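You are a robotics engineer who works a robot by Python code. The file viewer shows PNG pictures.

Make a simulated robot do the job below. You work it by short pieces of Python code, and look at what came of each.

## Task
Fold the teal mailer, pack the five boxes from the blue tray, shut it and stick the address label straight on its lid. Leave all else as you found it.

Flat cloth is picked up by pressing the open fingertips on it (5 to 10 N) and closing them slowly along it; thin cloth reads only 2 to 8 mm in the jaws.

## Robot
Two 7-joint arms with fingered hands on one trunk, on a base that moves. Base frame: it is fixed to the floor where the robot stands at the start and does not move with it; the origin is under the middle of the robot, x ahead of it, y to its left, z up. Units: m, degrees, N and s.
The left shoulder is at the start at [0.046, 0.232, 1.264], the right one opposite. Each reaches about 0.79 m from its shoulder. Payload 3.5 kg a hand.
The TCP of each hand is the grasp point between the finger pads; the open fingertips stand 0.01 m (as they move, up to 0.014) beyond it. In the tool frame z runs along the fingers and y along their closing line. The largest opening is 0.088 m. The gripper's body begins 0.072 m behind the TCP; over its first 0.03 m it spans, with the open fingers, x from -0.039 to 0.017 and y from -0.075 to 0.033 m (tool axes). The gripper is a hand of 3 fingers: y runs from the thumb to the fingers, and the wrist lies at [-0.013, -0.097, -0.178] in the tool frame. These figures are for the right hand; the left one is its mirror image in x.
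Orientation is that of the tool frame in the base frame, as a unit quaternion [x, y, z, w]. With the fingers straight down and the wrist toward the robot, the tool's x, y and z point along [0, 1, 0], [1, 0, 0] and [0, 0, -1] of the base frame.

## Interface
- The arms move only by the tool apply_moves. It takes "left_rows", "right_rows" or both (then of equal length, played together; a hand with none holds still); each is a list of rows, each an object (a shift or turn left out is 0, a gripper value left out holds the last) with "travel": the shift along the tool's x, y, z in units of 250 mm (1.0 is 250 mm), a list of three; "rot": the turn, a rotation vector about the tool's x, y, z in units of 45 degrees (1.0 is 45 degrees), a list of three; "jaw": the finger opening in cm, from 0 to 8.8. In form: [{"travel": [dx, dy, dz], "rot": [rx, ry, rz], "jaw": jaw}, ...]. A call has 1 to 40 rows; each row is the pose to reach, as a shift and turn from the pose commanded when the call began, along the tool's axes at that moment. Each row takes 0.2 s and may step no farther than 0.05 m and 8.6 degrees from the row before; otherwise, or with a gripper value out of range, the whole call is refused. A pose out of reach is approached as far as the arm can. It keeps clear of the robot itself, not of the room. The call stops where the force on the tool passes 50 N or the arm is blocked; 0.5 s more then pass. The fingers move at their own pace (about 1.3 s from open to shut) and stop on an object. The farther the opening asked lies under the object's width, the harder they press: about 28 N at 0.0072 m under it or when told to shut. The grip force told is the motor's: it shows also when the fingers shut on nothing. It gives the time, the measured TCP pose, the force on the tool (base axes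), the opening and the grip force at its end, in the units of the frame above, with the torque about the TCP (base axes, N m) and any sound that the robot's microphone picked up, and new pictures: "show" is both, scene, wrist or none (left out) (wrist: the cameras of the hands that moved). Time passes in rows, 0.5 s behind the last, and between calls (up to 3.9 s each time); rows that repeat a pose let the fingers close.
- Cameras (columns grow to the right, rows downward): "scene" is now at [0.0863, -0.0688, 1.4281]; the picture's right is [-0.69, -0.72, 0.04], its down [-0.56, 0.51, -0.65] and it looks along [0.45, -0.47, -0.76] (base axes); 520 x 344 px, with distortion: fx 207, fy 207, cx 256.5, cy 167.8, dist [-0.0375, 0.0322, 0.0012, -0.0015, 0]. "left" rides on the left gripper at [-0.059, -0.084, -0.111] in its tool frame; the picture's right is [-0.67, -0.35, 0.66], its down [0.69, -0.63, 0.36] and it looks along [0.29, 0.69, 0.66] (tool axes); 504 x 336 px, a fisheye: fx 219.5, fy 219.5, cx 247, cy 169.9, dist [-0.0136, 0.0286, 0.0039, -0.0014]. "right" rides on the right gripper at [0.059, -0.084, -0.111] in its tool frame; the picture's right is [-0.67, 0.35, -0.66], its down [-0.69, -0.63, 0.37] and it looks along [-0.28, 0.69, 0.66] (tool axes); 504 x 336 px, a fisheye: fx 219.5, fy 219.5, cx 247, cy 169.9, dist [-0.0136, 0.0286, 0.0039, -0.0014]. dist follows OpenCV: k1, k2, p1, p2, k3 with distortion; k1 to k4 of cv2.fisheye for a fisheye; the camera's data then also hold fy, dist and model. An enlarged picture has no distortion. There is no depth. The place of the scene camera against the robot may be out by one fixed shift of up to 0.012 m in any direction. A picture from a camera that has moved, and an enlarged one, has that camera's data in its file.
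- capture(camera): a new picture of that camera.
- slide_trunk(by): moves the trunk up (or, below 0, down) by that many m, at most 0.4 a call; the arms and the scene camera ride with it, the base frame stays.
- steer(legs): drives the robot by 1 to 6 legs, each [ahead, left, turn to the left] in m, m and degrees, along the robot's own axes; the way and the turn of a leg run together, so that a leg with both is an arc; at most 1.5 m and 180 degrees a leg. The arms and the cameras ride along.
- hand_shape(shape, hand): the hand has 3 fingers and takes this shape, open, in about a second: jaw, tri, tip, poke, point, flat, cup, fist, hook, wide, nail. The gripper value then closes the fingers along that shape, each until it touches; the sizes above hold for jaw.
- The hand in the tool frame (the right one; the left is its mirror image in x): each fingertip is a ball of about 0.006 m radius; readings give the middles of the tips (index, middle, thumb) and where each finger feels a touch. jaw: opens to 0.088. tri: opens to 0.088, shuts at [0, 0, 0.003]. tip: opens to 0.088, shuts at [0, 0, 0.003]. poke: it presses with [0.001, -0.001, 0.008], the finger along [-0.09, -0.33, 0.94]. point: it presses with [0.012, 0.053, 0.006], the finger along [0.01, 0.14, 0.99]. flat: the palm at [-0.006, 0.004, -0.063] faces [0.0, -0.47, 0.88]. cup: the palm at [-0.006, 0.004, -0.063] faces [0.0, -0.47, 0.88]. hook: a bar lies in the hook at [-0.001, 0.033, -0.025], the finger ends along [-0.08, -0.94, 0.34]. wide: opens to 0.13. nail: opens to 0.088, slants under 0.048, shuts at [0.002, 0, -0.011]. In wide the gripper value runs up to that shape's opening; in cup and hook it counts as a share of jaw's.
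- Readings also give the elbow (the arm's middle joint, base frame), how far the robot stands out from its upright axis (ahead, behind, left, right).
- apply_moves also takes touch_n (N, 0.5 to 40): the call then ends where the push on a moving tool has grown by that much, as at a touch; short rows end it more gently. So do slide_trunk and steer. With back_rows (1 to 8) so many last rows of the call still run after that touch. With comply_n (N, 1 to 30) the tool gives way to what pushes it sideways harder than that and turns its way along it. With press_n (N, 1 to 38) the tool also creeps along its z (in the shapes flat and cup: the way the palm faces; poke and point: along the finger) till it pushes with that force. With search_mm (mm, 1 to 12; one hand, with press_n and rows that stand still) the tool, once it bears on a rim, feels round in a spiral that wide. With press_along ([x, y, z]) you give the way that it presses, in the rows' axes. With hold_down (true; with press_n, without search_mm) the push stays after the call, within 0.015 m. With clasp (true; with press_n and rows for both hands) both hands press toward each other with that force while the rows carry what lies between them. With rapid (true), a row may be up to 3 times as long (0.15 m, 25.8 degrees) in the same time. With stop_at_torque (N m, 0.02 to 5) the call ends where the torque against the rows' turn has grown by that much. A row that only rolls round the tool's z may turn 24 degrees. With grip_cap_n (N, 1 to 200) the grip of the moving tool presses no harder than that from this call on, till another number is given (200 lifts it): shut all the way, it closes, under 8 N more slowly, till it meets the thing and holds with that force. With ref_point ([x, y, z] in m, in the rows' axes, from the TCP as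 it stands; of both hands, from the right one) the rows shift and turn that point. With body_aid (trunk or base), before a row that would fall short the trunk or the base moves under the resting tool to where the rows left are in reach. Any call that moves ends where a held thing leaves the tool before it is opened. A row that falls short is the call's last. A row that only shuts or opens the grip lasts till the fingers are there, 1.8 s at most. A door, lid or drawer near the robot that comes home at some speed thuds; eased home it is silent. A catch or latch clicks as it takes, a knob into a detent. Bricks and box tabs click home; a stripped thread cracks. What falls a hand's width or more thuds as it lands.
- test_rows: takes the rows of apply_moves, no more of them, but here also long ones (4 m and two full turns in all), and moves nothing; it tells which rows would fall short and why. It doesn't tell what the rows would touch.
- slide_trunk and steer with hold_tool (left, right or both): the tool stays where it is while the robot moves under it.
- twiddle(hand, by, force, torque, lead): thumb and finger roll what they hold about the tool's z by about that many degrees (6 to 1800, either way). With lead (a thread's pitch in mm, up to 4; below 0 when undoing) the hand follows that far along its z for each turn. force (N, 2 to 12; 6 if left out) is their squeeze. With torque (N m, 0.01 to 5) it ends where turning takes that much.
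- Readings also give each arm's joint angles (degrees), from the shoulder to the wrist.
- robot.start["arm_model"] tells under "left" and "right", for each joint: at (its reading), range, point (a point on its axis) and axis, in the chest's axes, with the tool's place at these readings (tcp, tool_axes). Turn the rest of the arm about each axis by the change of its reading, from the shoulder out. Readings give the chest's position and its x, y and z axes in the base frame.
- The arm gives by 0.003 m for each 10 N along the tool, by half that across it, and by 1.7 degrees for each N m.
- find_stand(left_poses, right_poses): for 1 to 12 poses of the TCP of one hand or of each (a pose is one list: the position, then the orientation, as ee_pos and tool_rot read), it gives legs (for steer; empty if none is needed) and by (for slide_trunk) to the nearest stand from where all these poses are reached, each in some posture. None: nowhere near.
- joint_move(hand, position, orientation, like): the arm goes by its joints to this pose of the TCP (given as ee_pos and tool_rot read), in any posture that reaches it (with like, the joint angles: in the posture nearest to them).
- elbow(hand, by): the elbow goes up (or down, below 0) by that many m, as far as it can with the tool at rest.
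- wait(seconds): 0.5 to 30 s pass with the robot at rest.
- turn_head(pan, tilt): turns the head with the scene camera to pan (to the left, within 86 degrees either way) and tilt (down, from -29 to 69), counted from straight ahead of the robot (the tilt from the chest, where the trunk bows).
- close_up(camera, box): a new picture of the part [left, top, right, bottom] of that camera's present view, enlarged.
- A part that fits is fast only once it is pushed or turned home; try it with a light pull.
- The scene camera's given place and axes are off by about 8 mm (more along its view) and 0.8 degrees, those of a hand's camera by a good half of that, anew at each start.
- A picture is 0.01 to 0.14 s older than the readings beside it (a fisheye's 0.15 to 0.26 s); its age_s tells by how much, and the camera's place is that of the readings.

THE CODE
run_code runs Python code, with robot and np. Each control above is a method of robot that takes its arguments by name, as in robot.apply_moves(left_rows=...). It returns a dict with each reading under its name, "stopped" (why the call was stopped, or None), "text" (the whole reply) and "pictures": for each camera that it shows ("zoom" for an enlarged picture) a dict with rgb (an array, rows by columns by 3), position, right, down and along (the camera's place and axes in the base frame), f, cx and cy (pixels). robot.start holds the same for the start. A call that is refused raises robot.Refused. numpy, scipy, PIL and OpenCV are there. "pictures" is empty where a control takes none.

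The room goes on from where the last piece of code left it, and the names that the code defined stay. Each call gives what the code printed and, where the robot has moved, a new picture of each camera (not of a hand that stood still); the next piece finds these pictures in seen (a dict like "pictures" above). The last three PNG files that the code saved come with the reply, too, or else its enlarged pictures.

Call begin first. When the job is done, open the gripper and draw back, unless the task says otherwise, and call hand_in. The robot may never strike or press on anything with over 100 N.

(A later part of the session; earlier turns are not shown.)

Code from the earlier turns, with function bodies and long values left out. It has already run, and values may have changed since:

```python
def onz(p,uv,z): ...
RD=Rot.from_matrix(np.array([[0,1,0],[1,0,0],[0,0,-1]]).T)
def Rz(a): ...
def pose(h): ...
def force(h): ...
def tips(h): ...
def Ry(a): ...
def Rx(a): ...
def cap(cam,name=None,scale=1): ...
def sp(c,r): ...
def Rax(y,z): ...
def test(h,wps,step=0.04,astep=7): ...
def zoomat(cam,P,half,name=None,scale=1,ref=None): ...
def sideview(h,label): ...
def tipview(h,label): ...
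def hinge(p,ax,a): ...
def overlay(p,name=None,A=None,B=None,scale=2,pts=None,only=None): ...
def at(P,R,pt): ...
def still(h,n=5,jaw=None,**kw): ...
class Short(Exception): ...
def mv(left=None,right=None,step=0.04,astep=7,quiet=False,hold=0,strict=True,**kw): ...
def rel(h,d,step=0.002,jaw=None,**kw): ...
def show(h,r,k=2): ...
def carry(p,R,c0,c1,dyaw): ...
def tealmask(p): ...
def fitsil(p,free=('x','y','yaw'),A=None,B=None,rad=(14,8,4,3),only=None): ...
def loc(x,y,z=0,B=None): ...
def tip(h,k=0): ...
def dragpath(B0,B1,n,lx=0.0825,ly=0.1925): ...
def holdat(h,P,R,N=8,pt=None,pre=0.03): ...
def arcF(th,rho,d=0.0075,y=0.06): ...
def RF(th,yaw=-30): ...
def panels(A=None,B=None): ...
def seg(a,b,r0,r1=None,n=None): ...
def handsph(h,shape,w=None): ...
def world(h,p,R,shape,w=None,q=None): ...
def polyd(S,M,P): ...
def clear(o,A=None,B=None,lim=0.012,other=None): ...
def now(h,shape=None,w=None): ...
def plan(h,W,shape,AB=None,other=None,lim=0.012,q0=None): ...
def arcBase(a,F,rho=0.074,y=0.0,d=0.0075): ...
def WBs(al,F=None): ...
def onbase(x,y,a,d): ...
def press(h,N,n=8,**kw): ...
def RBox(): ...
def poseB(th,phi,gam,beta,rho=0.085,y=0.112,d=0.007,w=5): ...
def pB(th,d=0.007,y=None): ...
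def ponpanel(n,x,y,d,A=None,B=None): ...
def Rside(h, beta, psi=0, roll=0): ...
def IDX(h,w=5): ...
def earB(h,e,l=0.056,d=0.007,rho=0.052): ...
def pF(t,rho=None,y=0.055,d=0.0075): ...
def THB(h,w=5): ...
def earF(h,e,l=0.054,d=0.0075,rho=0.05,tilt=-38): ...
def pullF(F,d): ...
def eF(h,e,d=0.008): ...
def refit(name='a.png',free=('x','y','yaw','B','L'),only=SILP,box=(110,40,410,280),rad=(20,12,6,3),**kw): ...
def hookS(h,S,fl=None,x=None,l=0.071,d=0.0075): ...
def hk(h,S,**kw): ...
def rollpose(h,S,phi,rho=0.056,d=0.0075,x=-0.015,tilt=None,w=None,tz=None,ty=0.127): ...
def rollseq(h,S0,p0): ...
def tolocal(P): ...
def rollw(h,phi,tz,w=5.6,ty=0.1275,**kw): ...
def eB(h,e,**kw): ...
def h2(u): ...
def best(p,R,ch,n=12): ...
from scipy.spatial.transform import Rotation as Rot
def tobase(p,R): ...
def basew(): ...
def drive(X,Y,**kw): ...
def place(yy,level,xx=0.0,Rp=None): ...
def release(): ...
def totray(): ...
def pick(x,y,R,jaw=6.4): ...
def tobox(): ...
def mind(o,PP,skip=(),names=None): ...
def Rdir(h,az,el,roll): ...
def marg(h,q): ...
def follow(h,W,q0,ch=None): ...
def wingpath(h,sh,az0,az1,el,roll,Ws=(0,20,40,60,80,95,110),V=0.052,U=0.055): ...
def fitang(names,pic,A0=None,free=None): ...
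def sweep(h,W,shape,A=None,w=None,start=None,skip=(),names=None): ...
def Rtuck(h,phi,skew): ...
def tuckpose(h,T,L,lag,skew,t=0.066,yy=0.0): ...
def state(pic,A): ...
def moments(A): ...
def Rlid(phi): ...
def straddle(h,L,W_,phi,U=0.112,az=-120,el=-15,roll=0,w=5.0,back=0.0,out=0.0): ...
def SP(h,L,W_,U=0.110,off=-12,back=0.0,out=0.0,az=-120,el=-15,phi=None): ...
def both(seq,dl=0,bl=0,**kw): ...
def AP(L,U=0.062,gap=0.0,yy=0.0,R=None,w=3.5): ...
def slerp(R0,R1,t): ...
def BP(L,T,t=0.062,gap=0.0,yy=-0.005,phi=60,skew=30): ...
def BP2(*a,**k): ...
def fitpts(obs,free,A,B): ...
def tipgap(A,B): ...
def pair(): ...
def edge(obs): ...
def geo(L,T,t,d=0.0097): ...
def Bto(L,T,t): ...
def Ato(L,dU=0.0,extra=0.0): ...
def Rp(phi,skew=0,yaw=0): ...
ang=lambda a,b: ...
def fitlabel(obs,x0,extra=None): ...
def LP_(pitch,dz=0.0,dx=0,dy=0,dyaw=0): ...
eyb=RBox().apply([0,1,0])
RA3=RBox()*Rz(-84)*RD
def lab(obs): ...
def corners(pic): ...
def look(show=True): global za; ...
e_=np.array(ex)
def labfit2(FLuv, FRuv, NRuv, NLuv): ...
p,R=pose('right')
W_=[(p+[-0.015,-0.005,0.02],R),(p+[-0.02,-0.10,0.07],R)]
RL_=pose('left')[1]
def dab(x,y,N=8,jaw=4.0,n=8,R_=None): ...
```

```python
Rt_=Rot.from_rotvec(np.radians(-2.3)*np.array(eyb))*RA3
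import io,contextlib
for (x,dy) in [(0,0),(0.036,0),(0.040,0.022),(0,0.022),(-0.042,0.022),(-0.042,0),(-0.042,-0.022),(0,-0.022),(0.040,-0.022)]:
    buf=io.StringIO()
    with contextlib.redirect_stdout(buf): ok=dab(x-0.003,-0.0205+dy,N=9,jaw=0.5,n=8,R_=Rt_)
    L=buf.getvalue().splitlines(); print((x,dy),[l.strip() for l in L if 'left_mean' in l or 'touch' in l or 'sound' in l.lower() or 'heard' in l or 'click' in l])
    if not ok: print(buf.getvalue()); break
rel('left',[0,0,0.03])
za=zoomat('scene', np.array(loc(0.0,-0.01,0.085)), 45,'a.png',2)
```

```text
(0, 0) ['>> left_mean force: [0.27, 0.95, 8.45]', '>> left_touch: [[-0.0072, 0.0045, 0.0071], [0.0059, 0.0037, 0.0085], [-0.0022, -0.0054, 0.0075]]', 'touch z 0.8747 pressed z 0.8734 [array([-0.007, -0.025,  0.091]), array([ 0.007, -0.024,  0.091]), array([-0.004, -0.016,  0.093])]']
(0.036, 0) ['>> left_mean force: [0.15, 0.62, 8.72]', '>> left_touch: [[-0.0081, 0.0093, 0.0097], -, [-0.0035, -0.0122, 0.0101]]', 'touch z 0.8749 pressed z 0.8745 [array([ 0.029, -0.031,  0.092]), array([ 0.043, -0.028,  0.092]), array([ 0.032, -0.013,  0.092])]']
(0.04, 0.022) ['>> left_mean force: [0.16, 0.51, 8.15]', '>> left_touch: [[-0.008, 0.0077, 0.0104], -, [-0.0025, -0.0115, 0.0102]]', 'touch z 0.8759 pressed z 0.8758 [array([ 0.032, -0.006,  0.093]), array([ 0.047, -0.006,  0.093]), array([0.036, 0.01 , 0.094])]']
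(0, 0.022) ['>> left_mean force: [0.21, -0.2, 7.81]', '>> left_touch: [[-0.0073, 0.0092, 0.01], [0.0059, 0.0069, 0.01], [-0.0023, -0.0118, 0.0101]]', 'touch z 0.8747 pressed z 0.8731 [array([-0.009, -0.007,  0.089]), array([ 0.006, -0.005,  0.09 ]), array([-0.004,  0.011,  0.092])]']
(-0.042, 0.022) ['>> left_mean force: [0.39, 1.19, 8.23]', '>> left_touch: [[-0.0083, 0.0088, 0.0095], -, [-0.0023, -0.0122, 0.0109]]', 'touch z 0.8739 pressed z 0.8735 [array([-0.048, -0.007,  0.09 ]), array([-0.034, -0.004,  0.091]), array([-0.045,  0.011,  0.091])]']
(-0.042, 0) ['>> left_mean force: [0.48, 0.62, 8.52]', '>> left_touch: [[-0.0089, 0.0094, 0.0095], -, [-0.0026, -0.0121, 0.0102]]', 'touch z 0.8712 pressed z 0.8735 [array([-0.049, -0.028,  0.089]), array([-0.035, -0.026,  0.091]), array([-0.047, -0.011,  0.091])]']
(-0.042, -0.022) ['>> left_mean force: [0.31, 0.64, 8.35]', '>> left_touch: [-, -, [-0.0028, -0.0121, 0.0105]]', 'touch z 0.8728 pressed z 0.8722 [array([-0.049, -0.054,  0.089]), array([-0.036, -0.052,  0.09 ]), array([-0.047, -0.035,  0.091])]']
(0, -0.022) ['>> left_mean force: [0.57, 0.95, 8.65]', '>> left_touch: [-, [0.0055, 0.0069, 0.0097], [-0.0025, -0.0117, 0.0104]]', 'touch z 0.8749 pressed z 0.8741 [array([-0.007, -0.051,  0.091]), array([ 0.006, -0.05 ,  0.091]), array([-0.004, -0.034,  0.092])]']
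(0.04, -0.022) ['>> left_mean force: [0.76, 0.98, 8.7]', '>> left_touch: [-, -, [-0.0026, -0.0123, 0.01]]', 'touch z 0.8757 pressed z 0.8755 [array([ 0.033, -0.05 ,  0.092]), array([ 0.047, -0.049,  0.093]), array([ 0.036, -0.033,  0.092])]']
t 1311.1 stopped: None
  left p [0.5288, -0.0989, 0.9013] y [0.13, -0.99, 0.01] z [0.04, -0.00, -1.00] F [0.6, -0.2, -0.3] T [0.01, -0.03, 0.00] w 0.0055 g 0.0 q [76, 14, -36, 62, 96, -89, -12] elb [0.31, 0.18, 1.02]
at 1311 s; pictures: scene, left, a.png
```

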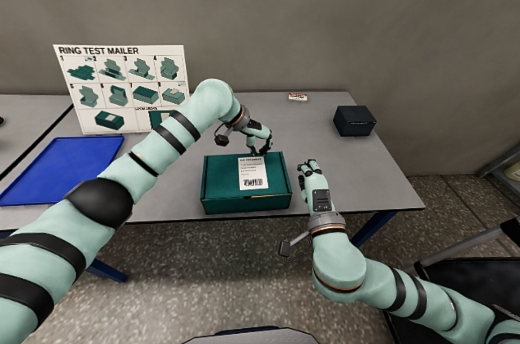

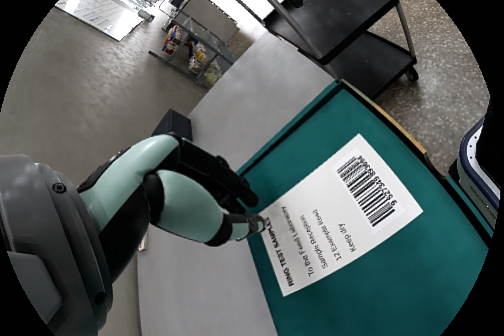

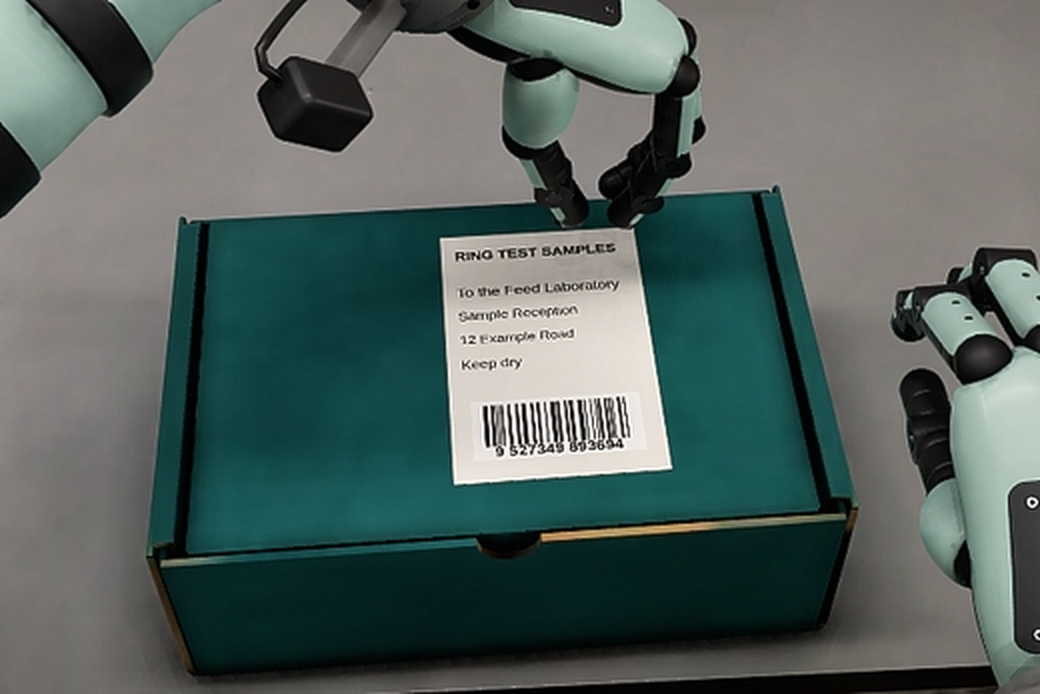

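```python
def rub(dy,N=8,L=0.085):
    buf=io.StringIO()
    with contextlib.redirect_stdout(buf): ok=dab(-0.046,-0.0205+dy,N=N,jaw=0.5,n=5,R_=Rt_)
    if not ok: print(buf.getvalue()); return
    p,R=pose('left')
    r=mv(left=[(p+L*e_+[0,0,L*0.03],R)],step=0.005,press_n=N,press_along=[float(x) for x in R.inv().apply([0,0,-1])])
    rel('left',[0,0,0.025])
rub(0)
za=zoomat('scene', np.array(loc(0.0,-0.01,0.085)), 45,'a.png',2)
```

```text
t 1320.0 stopped: None
  left p [0.5296, -0.0785, 0.8751] y [0.13, -0.99, 0.01] z [0.04, -0.00, -1.00] F [-3.6, 0.1, 8.2] T [0.11, 0.06, 0.11] w 0.0041 g 0.0 q [72, 16, -36, 62, 96, -87, -15] elb [0.30, 0.20, 1.00]
   >> left_touch: [-, -, [-0.0028, -0.0128, 0.0111]]
t 1323.1 stopped: None
  left p [0.5302, -0.0772, 0.8971] y [0.13, -0.99, 0.01] z [0.04, -0.00, -1.00] F [-0.3, 0.2, 0.0] T [0.00, 0.00, -0.01] w 0.0065 g 0.0 q [74, 17, -36, 64, 98, -90, -12] elb [0.30, 0.20, 1.02]
at 1323 s; pictures: scene, left, a.png
```

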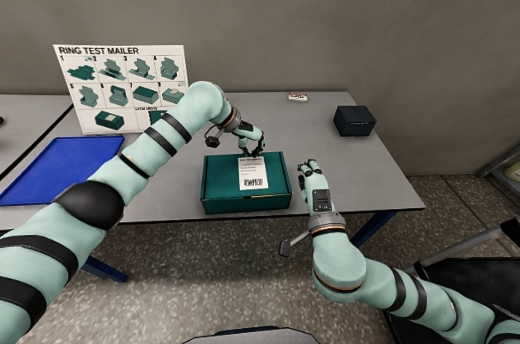

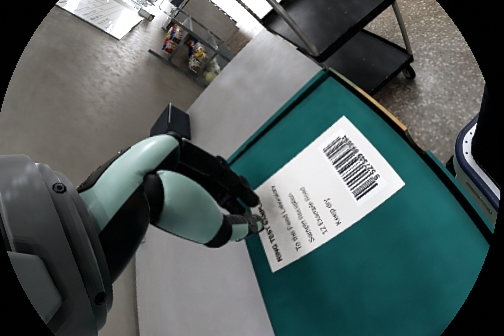

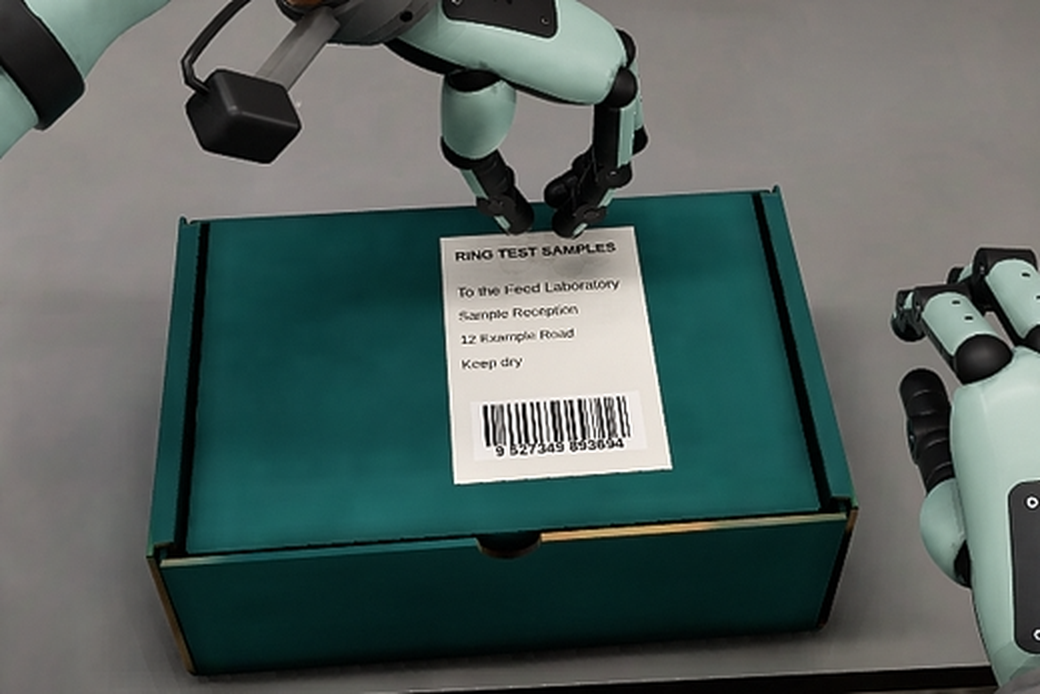

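```python
rub(0.021,N=10); rub(-0.021,N=10)
za=zoomat('scene', np.array(loc(0.0,-0.01,0.085)), 45,'a.png',2)
```

```text
t 1332.0 stopped: None
  left p [0.5278, -0.0569, 0.8746] y [0.13, -0.99, 0.00] z [0.04, 0.00, -1.00] F [-4.2, 0.4, 11.1] T [0.08, 0.05, 0.02] w 0.0048 g 0.1 q [71, 19, -36, 65, 98, -88, -15] elb [0.30, 0.21, 1.00]
   >> left_touch: [[-0.0086, 0.0095, 0.0096], -, [-0.0009, -0.012, 0.0103]]
t 1335.0 stopped: None
  left p [0.5293, -0.0566, 0.8952] y [0.14, -0.99, 0.01] z [0.04, -0.00, -1.00] F [0.0, 0.1, 0.6] T [-0.00, -0.01, 0.01] w 0.0067 g 0.1 q [72, 20, -36, 67, 100, -90, -12] elb [0.30, 0.22, 1.01]
t 1343.9 stopped: None
  left p [0.5291, -0.1003, 0.8754] y [0.13, -0.99, -0.00] z [0.04, 0.01, -1.00] F [-4.4, 0.1, 10.6] T [0.12, 0.08, 0.05] w 0.0039 g 0.0 q [75, 14, -39, 58, 96, -85, -16] elb [0.30, 0.18, 1.01]
   >> left_touch: [[-0.009, 0.0104, 0.0095], -, [-0.0039, -0.0126, 0.0102]]
t 1346.9 stopped: None
  left p [0.5307, -0.0989, 0.8965] y [0.13, -0.99, -0.00] z [0.04, 0.01, -1.00] F [0.2, -0.2, -0.4] T [0.01, 0.00, 0.06] w 0.0056 g 0.0 q [76, 15, -38, 60, 98, -87, -13] elb [0.31, 0.19, 1.02]
at 1347 s; pictures: scene, left, a.png
```

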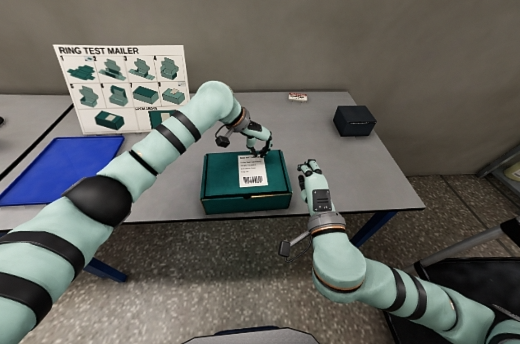

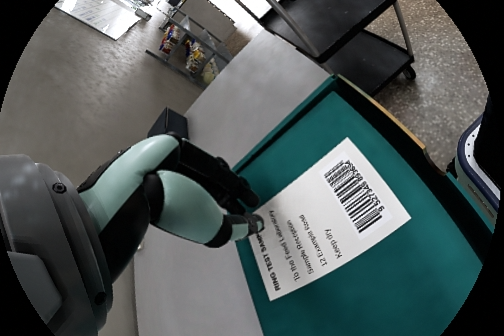

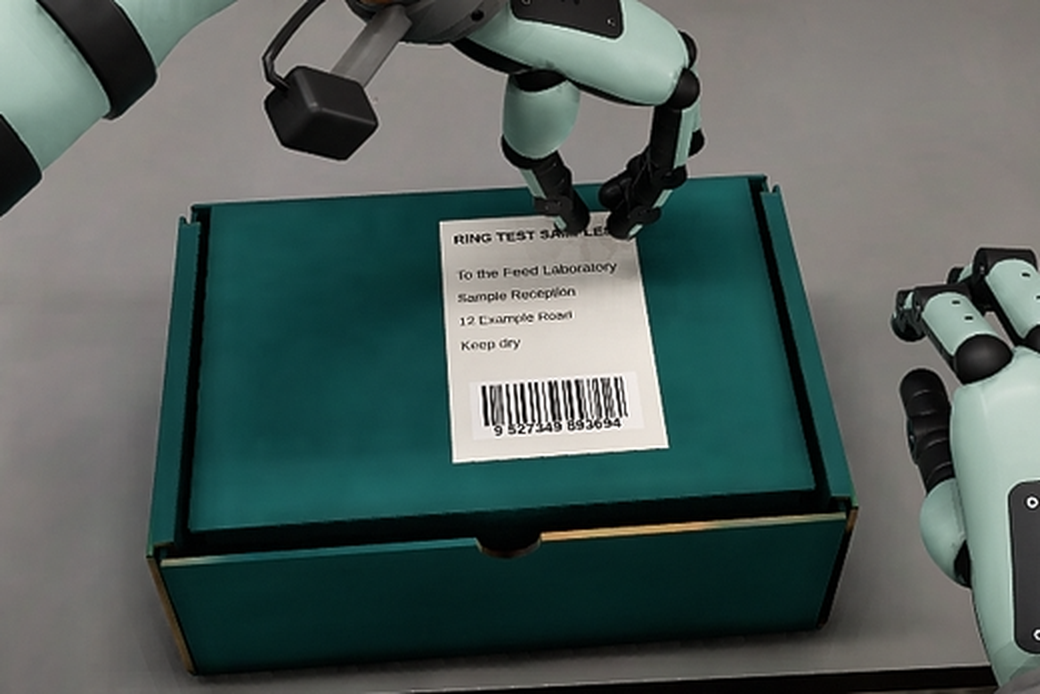

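```python
for nm,uv,z in [('lidBL',(210,206),.8665),('lidBR',(749,177),.8665),('lidFR',(814,488),.8605),('lidFL',(189,529),.8605),('lab FL',(440,221),.8662),('lab NL',(452,463),.8615),('lab NR',(668,447),.8615)]:
    print(nm,tolocal(onz(za,h2(uv),z)[0]))
p,R=pose('left')
W_=[(p+[0.0,0,0.03],R),(np.array([0.60,0.02,0.93]),RA3),(np.array([0.60,0.16,0.90]),RA3)]
print(test('left',W_))
mv(left=W_,step=0.03,hold=1)
za=zoomat('scene', np.array(loc(0.0,-0.01,0.085)), 45,'a.png',2)
zb=zoomat('left', np.array(loc(0.04,0.05,0.05)), 100,'b.png',2)
zr=zoomat('right', np.array(loc(-0.02,-0.02,0.07)), 70,'c.png',2)
```

```text
lidBL [0.0828 0.1081 0.0865]
lidBR [ 0.0833 -0.1085  0.0865]
lidFR [-0.0654 -0.1079  0.0805]
lidFL [-0.0651  0.1074  0.0805]
lab FL [0.0681 0.0175 0.0862]
lab NL [-0.0455  0.0175  0.0815]
lab NR [-0.0446 -0.0591  0.0815]
every row is in reach
left fingertips at the last pose, as now bent (base frame): [[0.605, -0.108, 0.896], [0.619, -0.112, 0.896], [0.615, -0.093, 0.897]]
t 1350.3 stopped: None
  left p [0.5993, 0.1598, 0.8982] y [0.14, -0.99, 0.00] z [0.00, 0.00, -1.00] F [0.6, -0.8, 0.0] T [0.02, -0.01, 0.00] w 0.0056 g 0.0 q [77, 32, -24, 36, 114, -106, -40] elb [0.31, 0.27, 1.06]
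at 1350 s; pictures: scene, left, a.png, b.png, c.png
```

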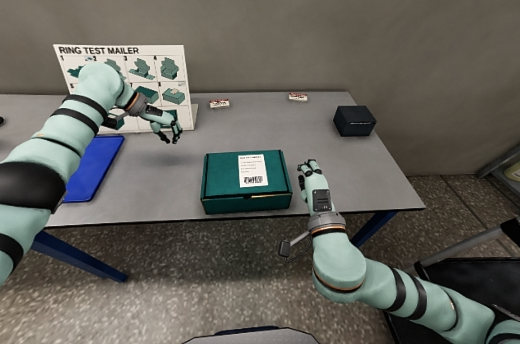

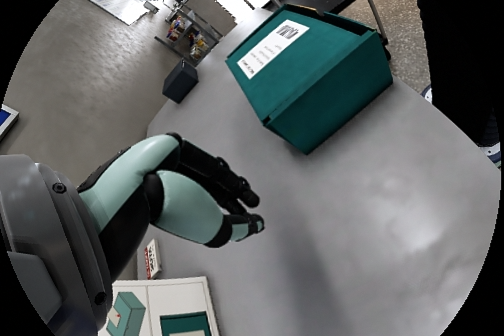

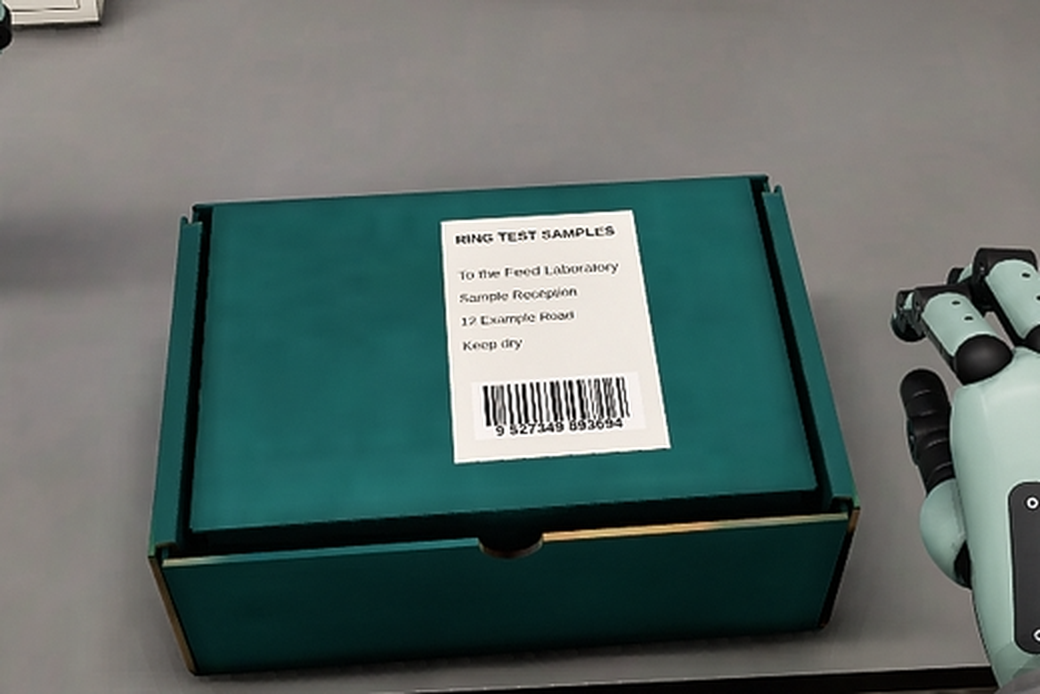

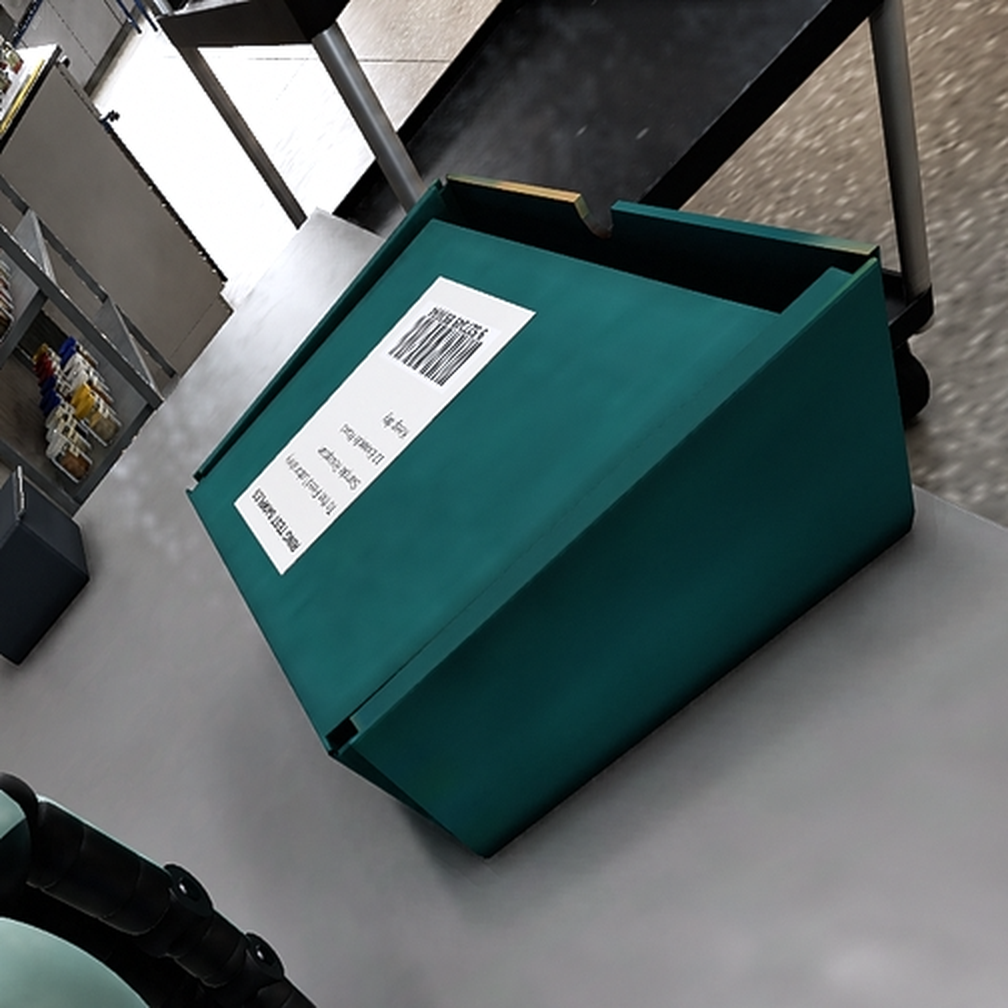

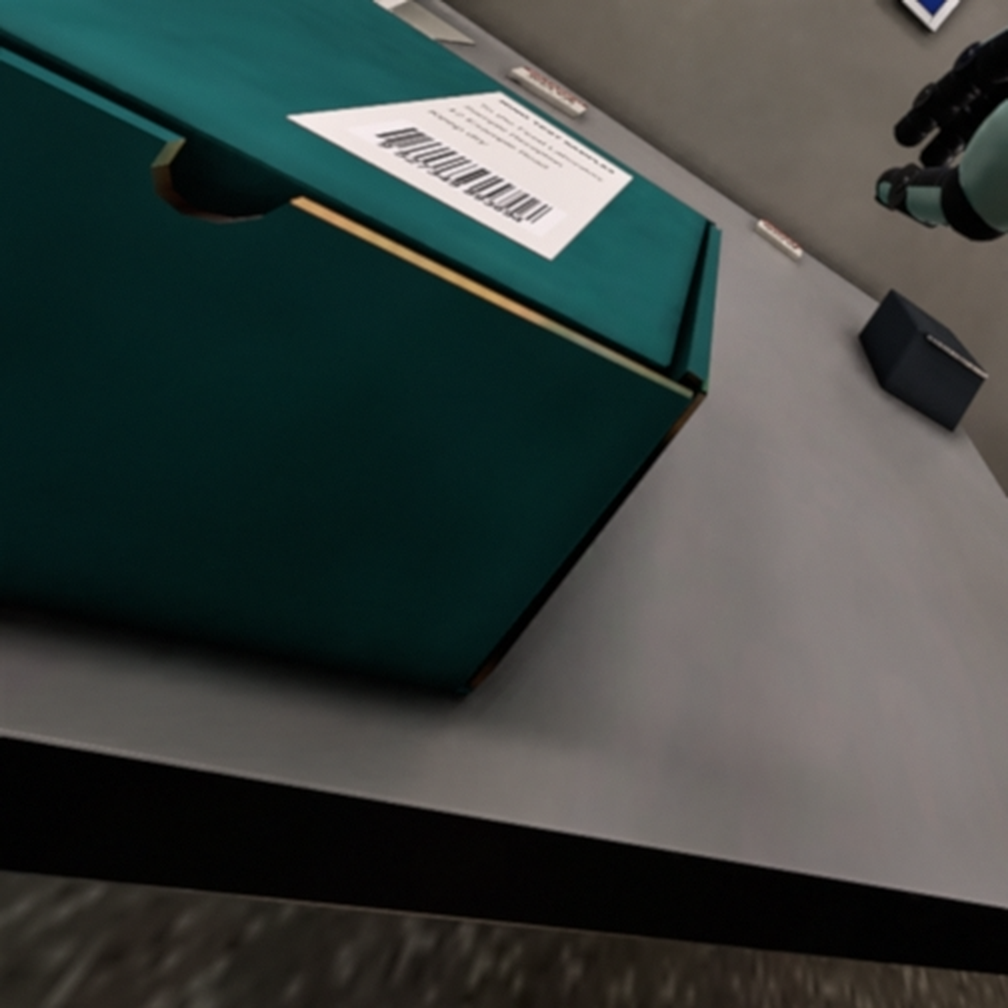

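```python
p,R=pose('right')
Rs=R
Wr=[(np.array([0.385,-0.13,0.92]),Rs,0.0),(np.array([0.380,-0.062,0.842]),Rs,0.0),(np.array([0.402,-0.062,0.842]),Rs,0.0),(np.array([0.44,-0.062,0.842]),Rs,0.0)]
print(test('right',Wr))
for yaw in [-84,-60,-45]:
  for Y in [-0.055,-0.02]:
    RB=RBox()*Rz(yaw)*RD
    Wl=[(np.array([0.605,Y+0.05,0.91]),RB,4.0),(np.array([0.60,Y,0.90]),RB,4.0),(np.array([0.60,Y,0.858]),RB,4.0),(np.array([0.572,Y,0.858]),RB,4.0)]
    print(yaw,Y,test('left',Wl)[:200])
```

```text
every row is in reach
right fingertips at the last pose, as now bent (base frame): [[0.383, -0.237, 0.849], [0.378, -0.251, 0.848], [0.372, -0.236, 0.831]]
-84 -0.055 left hand would fall short: row 7, 8, 9 (row 7: the arm is stretched; short by 0.017 m and 0.0 degrees; another posture of the arm reaches the last pose; with body_aid the robot looks for a place from
-84 -0.02 left hand would fall short: row 8 (row 8: the arm is stretched; short by 0.008 m and 0.0 degrees; another posture of the arm reaches the last pose; with body_aid the robot looks for a place from which
-60 -0.055 every row is in reach
left fingertips at the last pose, as now bent (base frame): [[0.494, -0.295, 0.856], [0.508, -0.293, 0.856], [0.497, -0.277, 0.857]]
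-60 -0.02 every row is in reach
left fingertips at the last pose, as now bent (base frame): [[0.509, -0.263, 0.856], [0.523, -0.261, 0.856], [0.512, -0.245, 0.857]]
-45 -0.055 every row is in reach
left fingertips at the last pose, as now bent (base frame): [[0.497, -0.295, 0.856], [0.51, -0.29, 0.856], [0.495, -0.278, 0.857]]
-45 -0.02 every row is in reach
left fingertips at the last pose, as now bent (base frame): [[0.511, -0.263, 0.856], [0.524, -0.258, 0.856], [0.509, -0.246, 0.857]]
at 1350 s; pictures: scene
```

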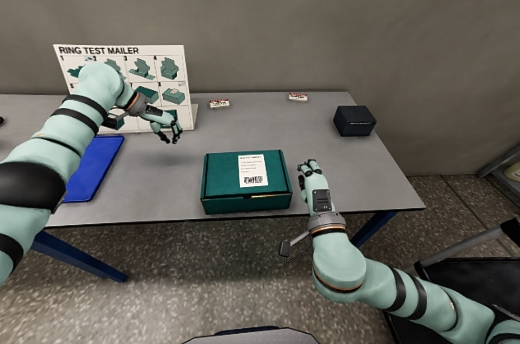

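```python
RB=RBox()*Rz(-8)*Ry(15)*RD
ft=np.array([0.002,0.0495,0.0025])
def FP(x,y,z): return loc(x,y,z)-RB.apply(ft)
Wl=[(np.array([0.57,0.08,0.95]),RBox()*Rz(-45)*RD,8.8),(FP(0.106,0,0.125),RB,8.8),(FP(0.106,0,0.076),RB,8.8),(FP(0.078,0,0.076),RB,8.8)]
t=test('left',Wl); print(t)
if 'every row' in t:
    mv(right=Wr[:2],step=0.03,hold=2)
    mv(right=[(np.array([0.398,-0.061,0.842]),Rs)],step=0.003,hold=1)
    mv(left=Wl[:3],step=0.025,hold=2,touch_n=5)
    print([tolocal(t).round(4) for t in tips('left')]);print([tolocal(t).round(4) for t in tips('right')])
    za=zoomat('scene', np.array(loc(0.0,-0.01,0.085)), 55,'a.png',2)
    zb=zoomat('left', np.array(loc(0.08,0.0,0.08)), 90,'b.png',2)
    zr=zoomat('right', tips('right')[0], 70,'c.png',2)
```

```text
every row is in reach
left fingertips at the last pose, as now bent (base frame): [[0.457, -0.271, 0.867], [0.464, -0.259, 0.867], [0.445, -0.258, 0.872]]
t 1352.3 stopped: None
  right p [0.3789, -0.0602, 0.8397] y [0.50, -0.03, 0.87] z [0.87, 0.03, -0.50] F [-0.3, -0.1, -0.4] T [-0.01, 0.02, 0.00] w 0.0 g 9.8 q [22, 20, -65, 112, -51, -88, 111] elb [0.09, -0.35, 0.83]
   >> left_mean force: [-0.09, 0.14, -0.01]
   >> right_mean force: [0.12, -0.03, -0.6]
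t 1354.0 stopped: None
  right p [0.3982, -0.0613, 0.8433] y [0.50, -0.03, 0.86] z [0.87, 0.02, -0.50] F [-0.8, -1.0, 0.3] T [-0.02, 0.01, -0.01] w 0.0 g 10.2 q [24, 20, -63, 111, -49, -87, 111] elb [0.10, -0.35, 0.84]
t 1366.6 stopped: None
  left p [0.5496, -0.0506, 0.8709] y [0.96, -0.11, -0.26] z [-0.26, 0.03, -0.97] F [0.2, -0.0, 1.1] T [-0.01, -0.03, -0.01] w 0.0823 g 0.0 q [81, 17, -53, 63, 79, -100, 78] elb [0.31, 0.18, 1.04]
   >> left_mean force: [-0.23, 0.07, -0.18]
   >> right_mean force: [-0.3, 0.07, 0.11]
[array([ 0.1028, -0.0057,  0.076 ]), array([0.106 , 0.0077, 0.0739]), array([0.0112, 0.0126, 0.1039])]
[array([-0.0877,  0.0031,  0.0646]), array([-0.0892, -0.0106,  0.0617]), array([-0.0914, -0.0022,  0.0604])]
at 1367 s; pictures: scene, right, left, a.png, b.png, c.png
```

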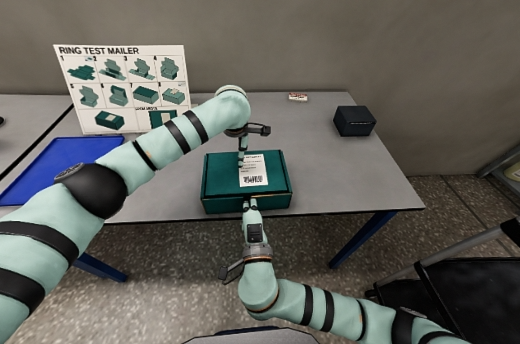

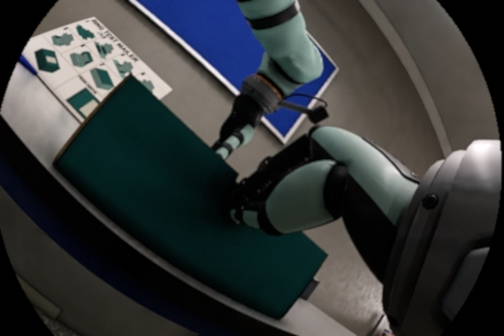

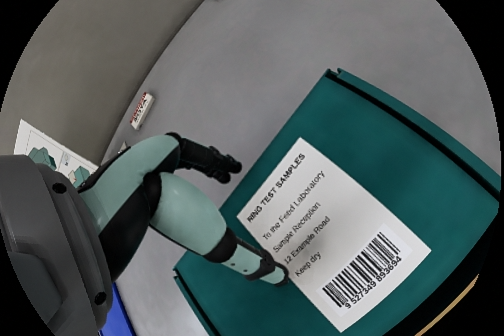

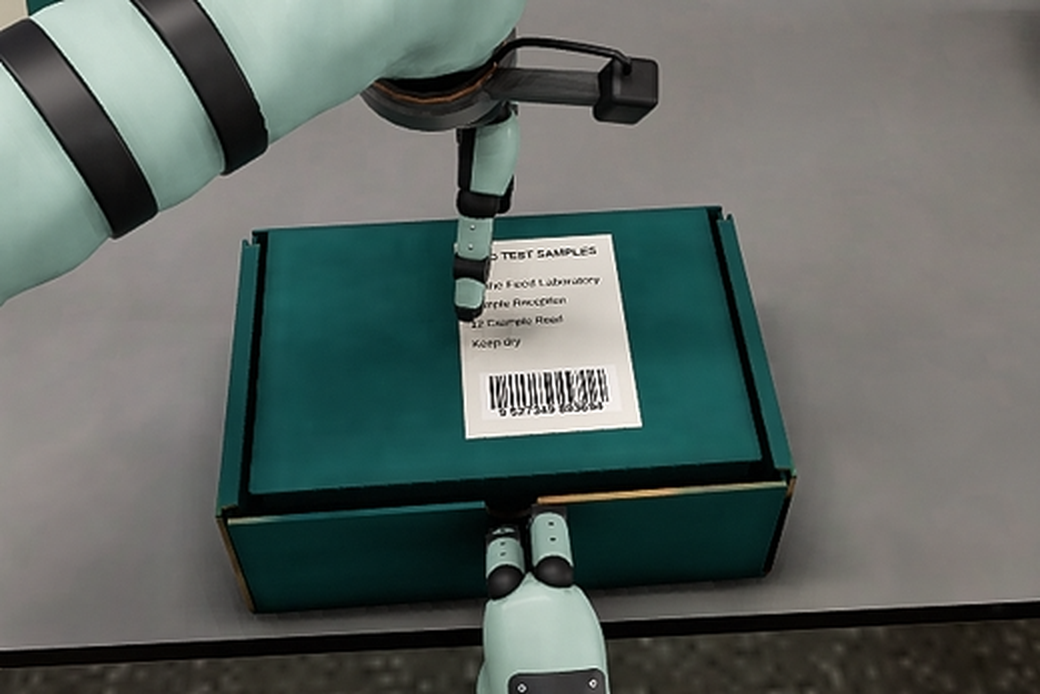

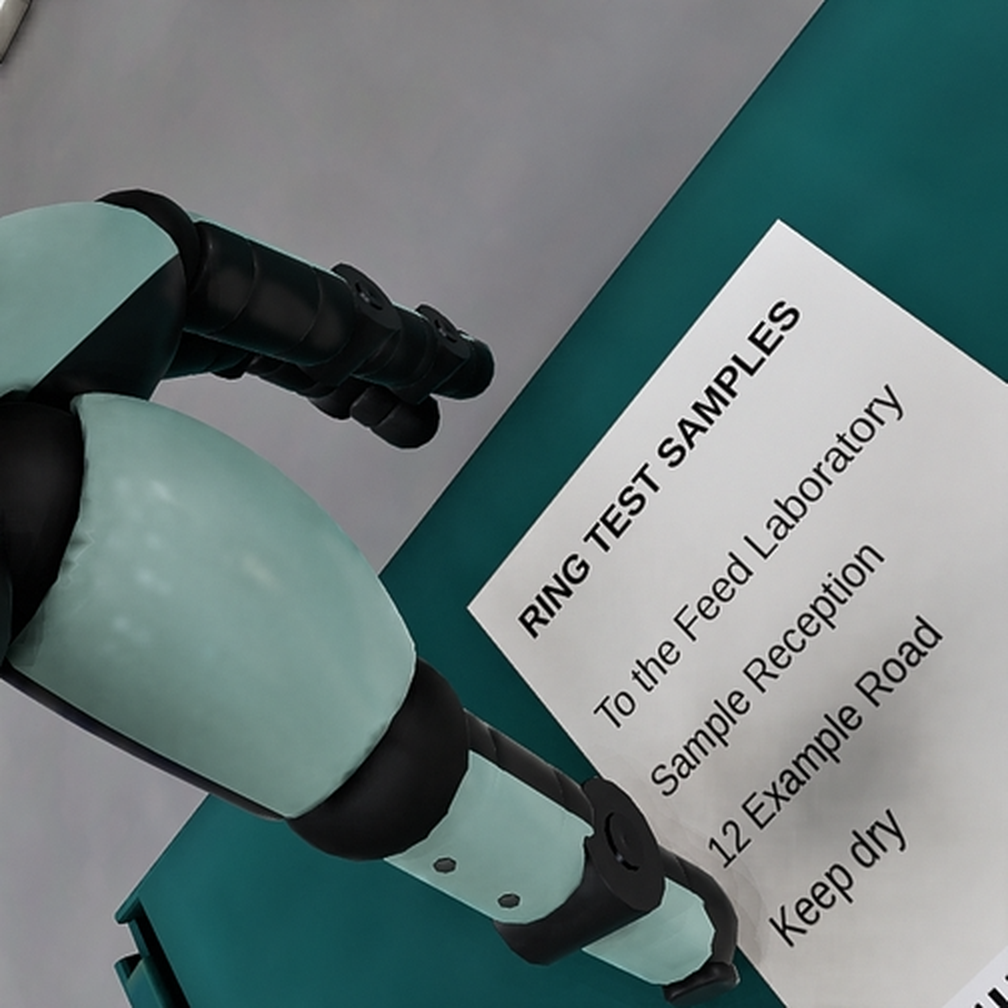

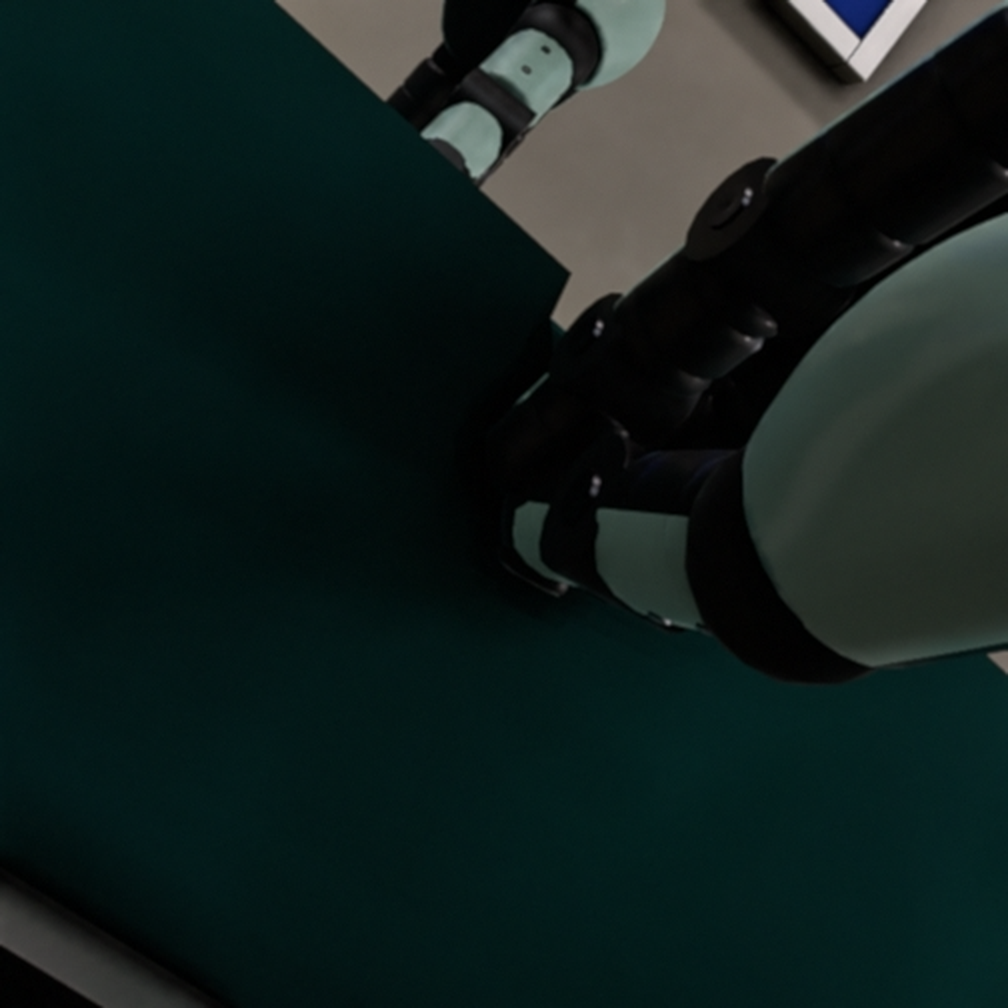

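```python
p,R=pose('left')
r=mv(left=[(p-0.022*e_,R)],step=0.002,hold=2,touch_n=6)
print([tolocal(t).round(4) for t in tips('left')]);print([tolocal(t).round(4) for t in tips('right')]); print(force('left'),force('right'))
za=zoomat('scene', np.array(loc(0.0,-0.01,0.085)), 55,'a.png',2)
zb=zoomat('left', np.array(loc(0.0,-0.05,0.08)), 130,'b.png',2)
```

```text
t 1369.6 stopped: None
  left p [0.5297, -0.0525, 0.8726] y [0.96, -0.11, -0.26] z [-0.26, 0.03, -0.97] F [3.1, -0.8, 0.3] T [0.01, -0.03, 0.00] w 0.0816 g 0.1 q [80, 19, -54, 71, 80, -103, 85] elb [0.31, 0.20, 1.04]
   >> left_mean force: [2.64, -1.3, -0.07]
   >> left_touch: [[-0.0059, 0.0444, -0.0023], -, -]
   >> right_mean force: [-2.25, 1.0, 0.35]
[array([ 0.0857, -0.0072,  0.0782]), array([0.0875, 0.0065, 0.0764]), array([-0.0088,  0.0113,  0.1056])]
[array([-0.0877,  0.0027,  0.0656]), array([-0.0893, -0.0109,  0.0627]), array([-0.0915, -0.0026,  0.0614])]
[ 3.1036 -0.7859  0.3   ] [-2.2428 -0.1409  0.5   ]
at 1370 s; pictures: scene, left, a.png, b.png
```

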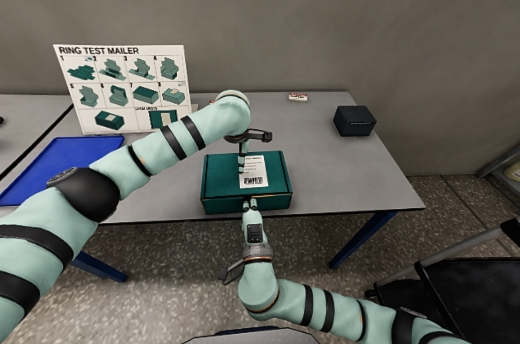

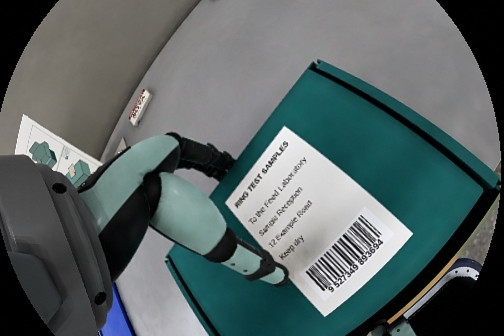

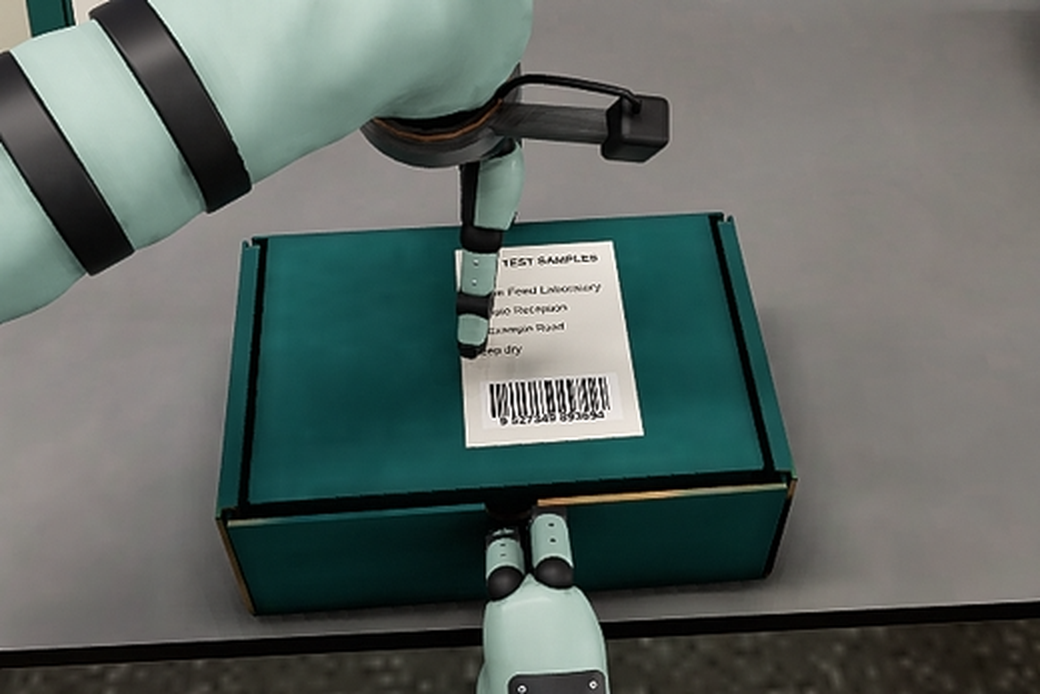

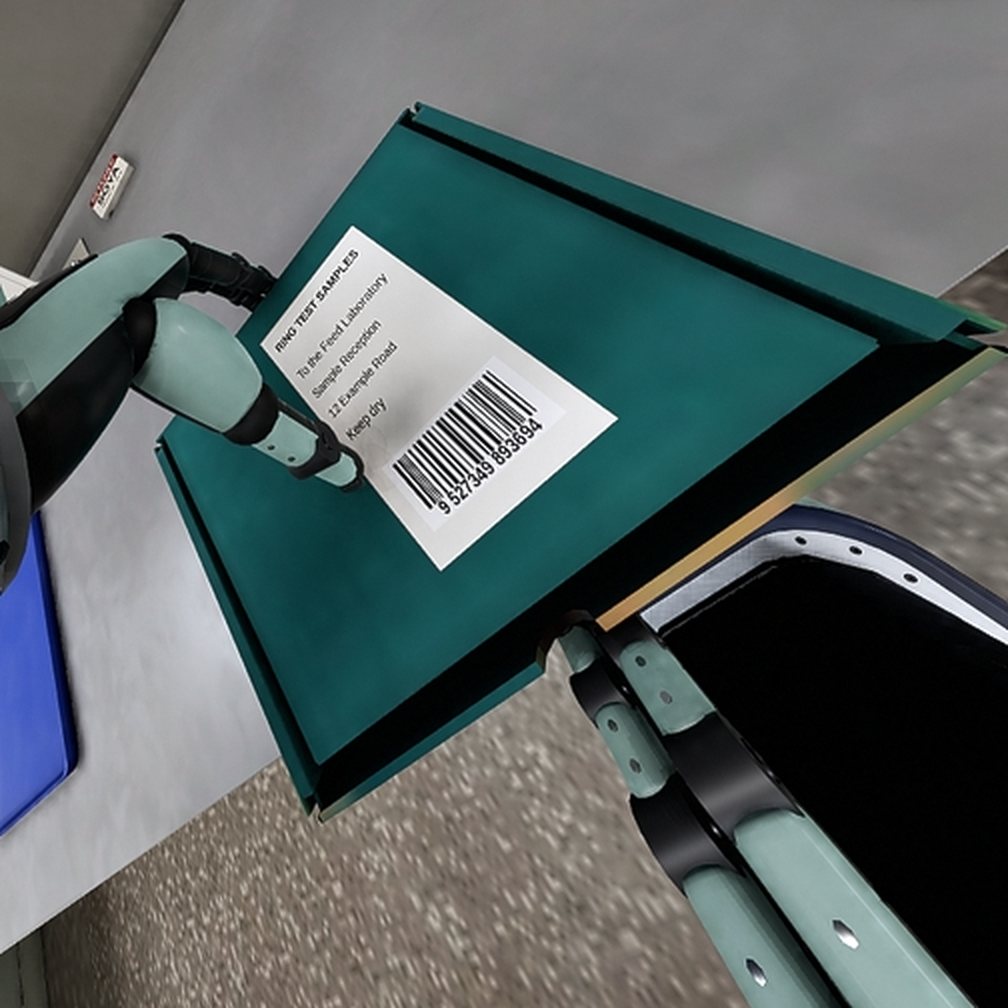

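```python
p,R=pose('left')
r=mv(left=[(p-0.0075*e_+[0,0,-0.001],R)],step=0.001,hold=3,touch_n=5)
print([tolocal(t).round(4) for t in tips('left')]);print([tolocal(t).round(4) for t in tips('right')]); print(force('left'),force('right'))
za=zoomat('scene', np.array(loc(0.0,-0.01,0.085)), 55,'a.png',2)
zb=zoomat('left', np.array(loc(0.0,-0.05,0.08)), 130,'b.png',2)
```

```text
t 1372.6 stopped: None
  left p [0.5205, -0.0518, 0.8713] y [0.96, -0.11, -0.26] z [-0.25, 0.03, -0.97] F [2.2, 0.5, 0.8] T [0.00, -0.05, 0.04] w 0.0812 g 0.0 q [79, 20, -54, 73, 81, -104, 87] elb [0.31, 0.20, 1.04]
   >> left_mean force: [2.44, -0.82, 1.22]
   >> left_touch: [[-0.0058, 0.0442, -0.0024], -, -]
   >> right_mean force: [-2.25, 1.03, 0.4]
[array([ 0.0765, -0.0064,  0.077 ]), array([0.0783, 0.0073, 0.0752]), array([-0.0179,  0.0123,  0.1042])]
[array([-0.0879,  0.0029,  0.0657]), array([-0.0895, -0.0108,  0.0628]), array([-0.0916, -0.0025,  0.0615])]
[2.2097 0.4554 0.8   ] [-2.6236  0.4549  0.2   ]
at 1373 s; pictures: scene, left, a.png, b.png
```

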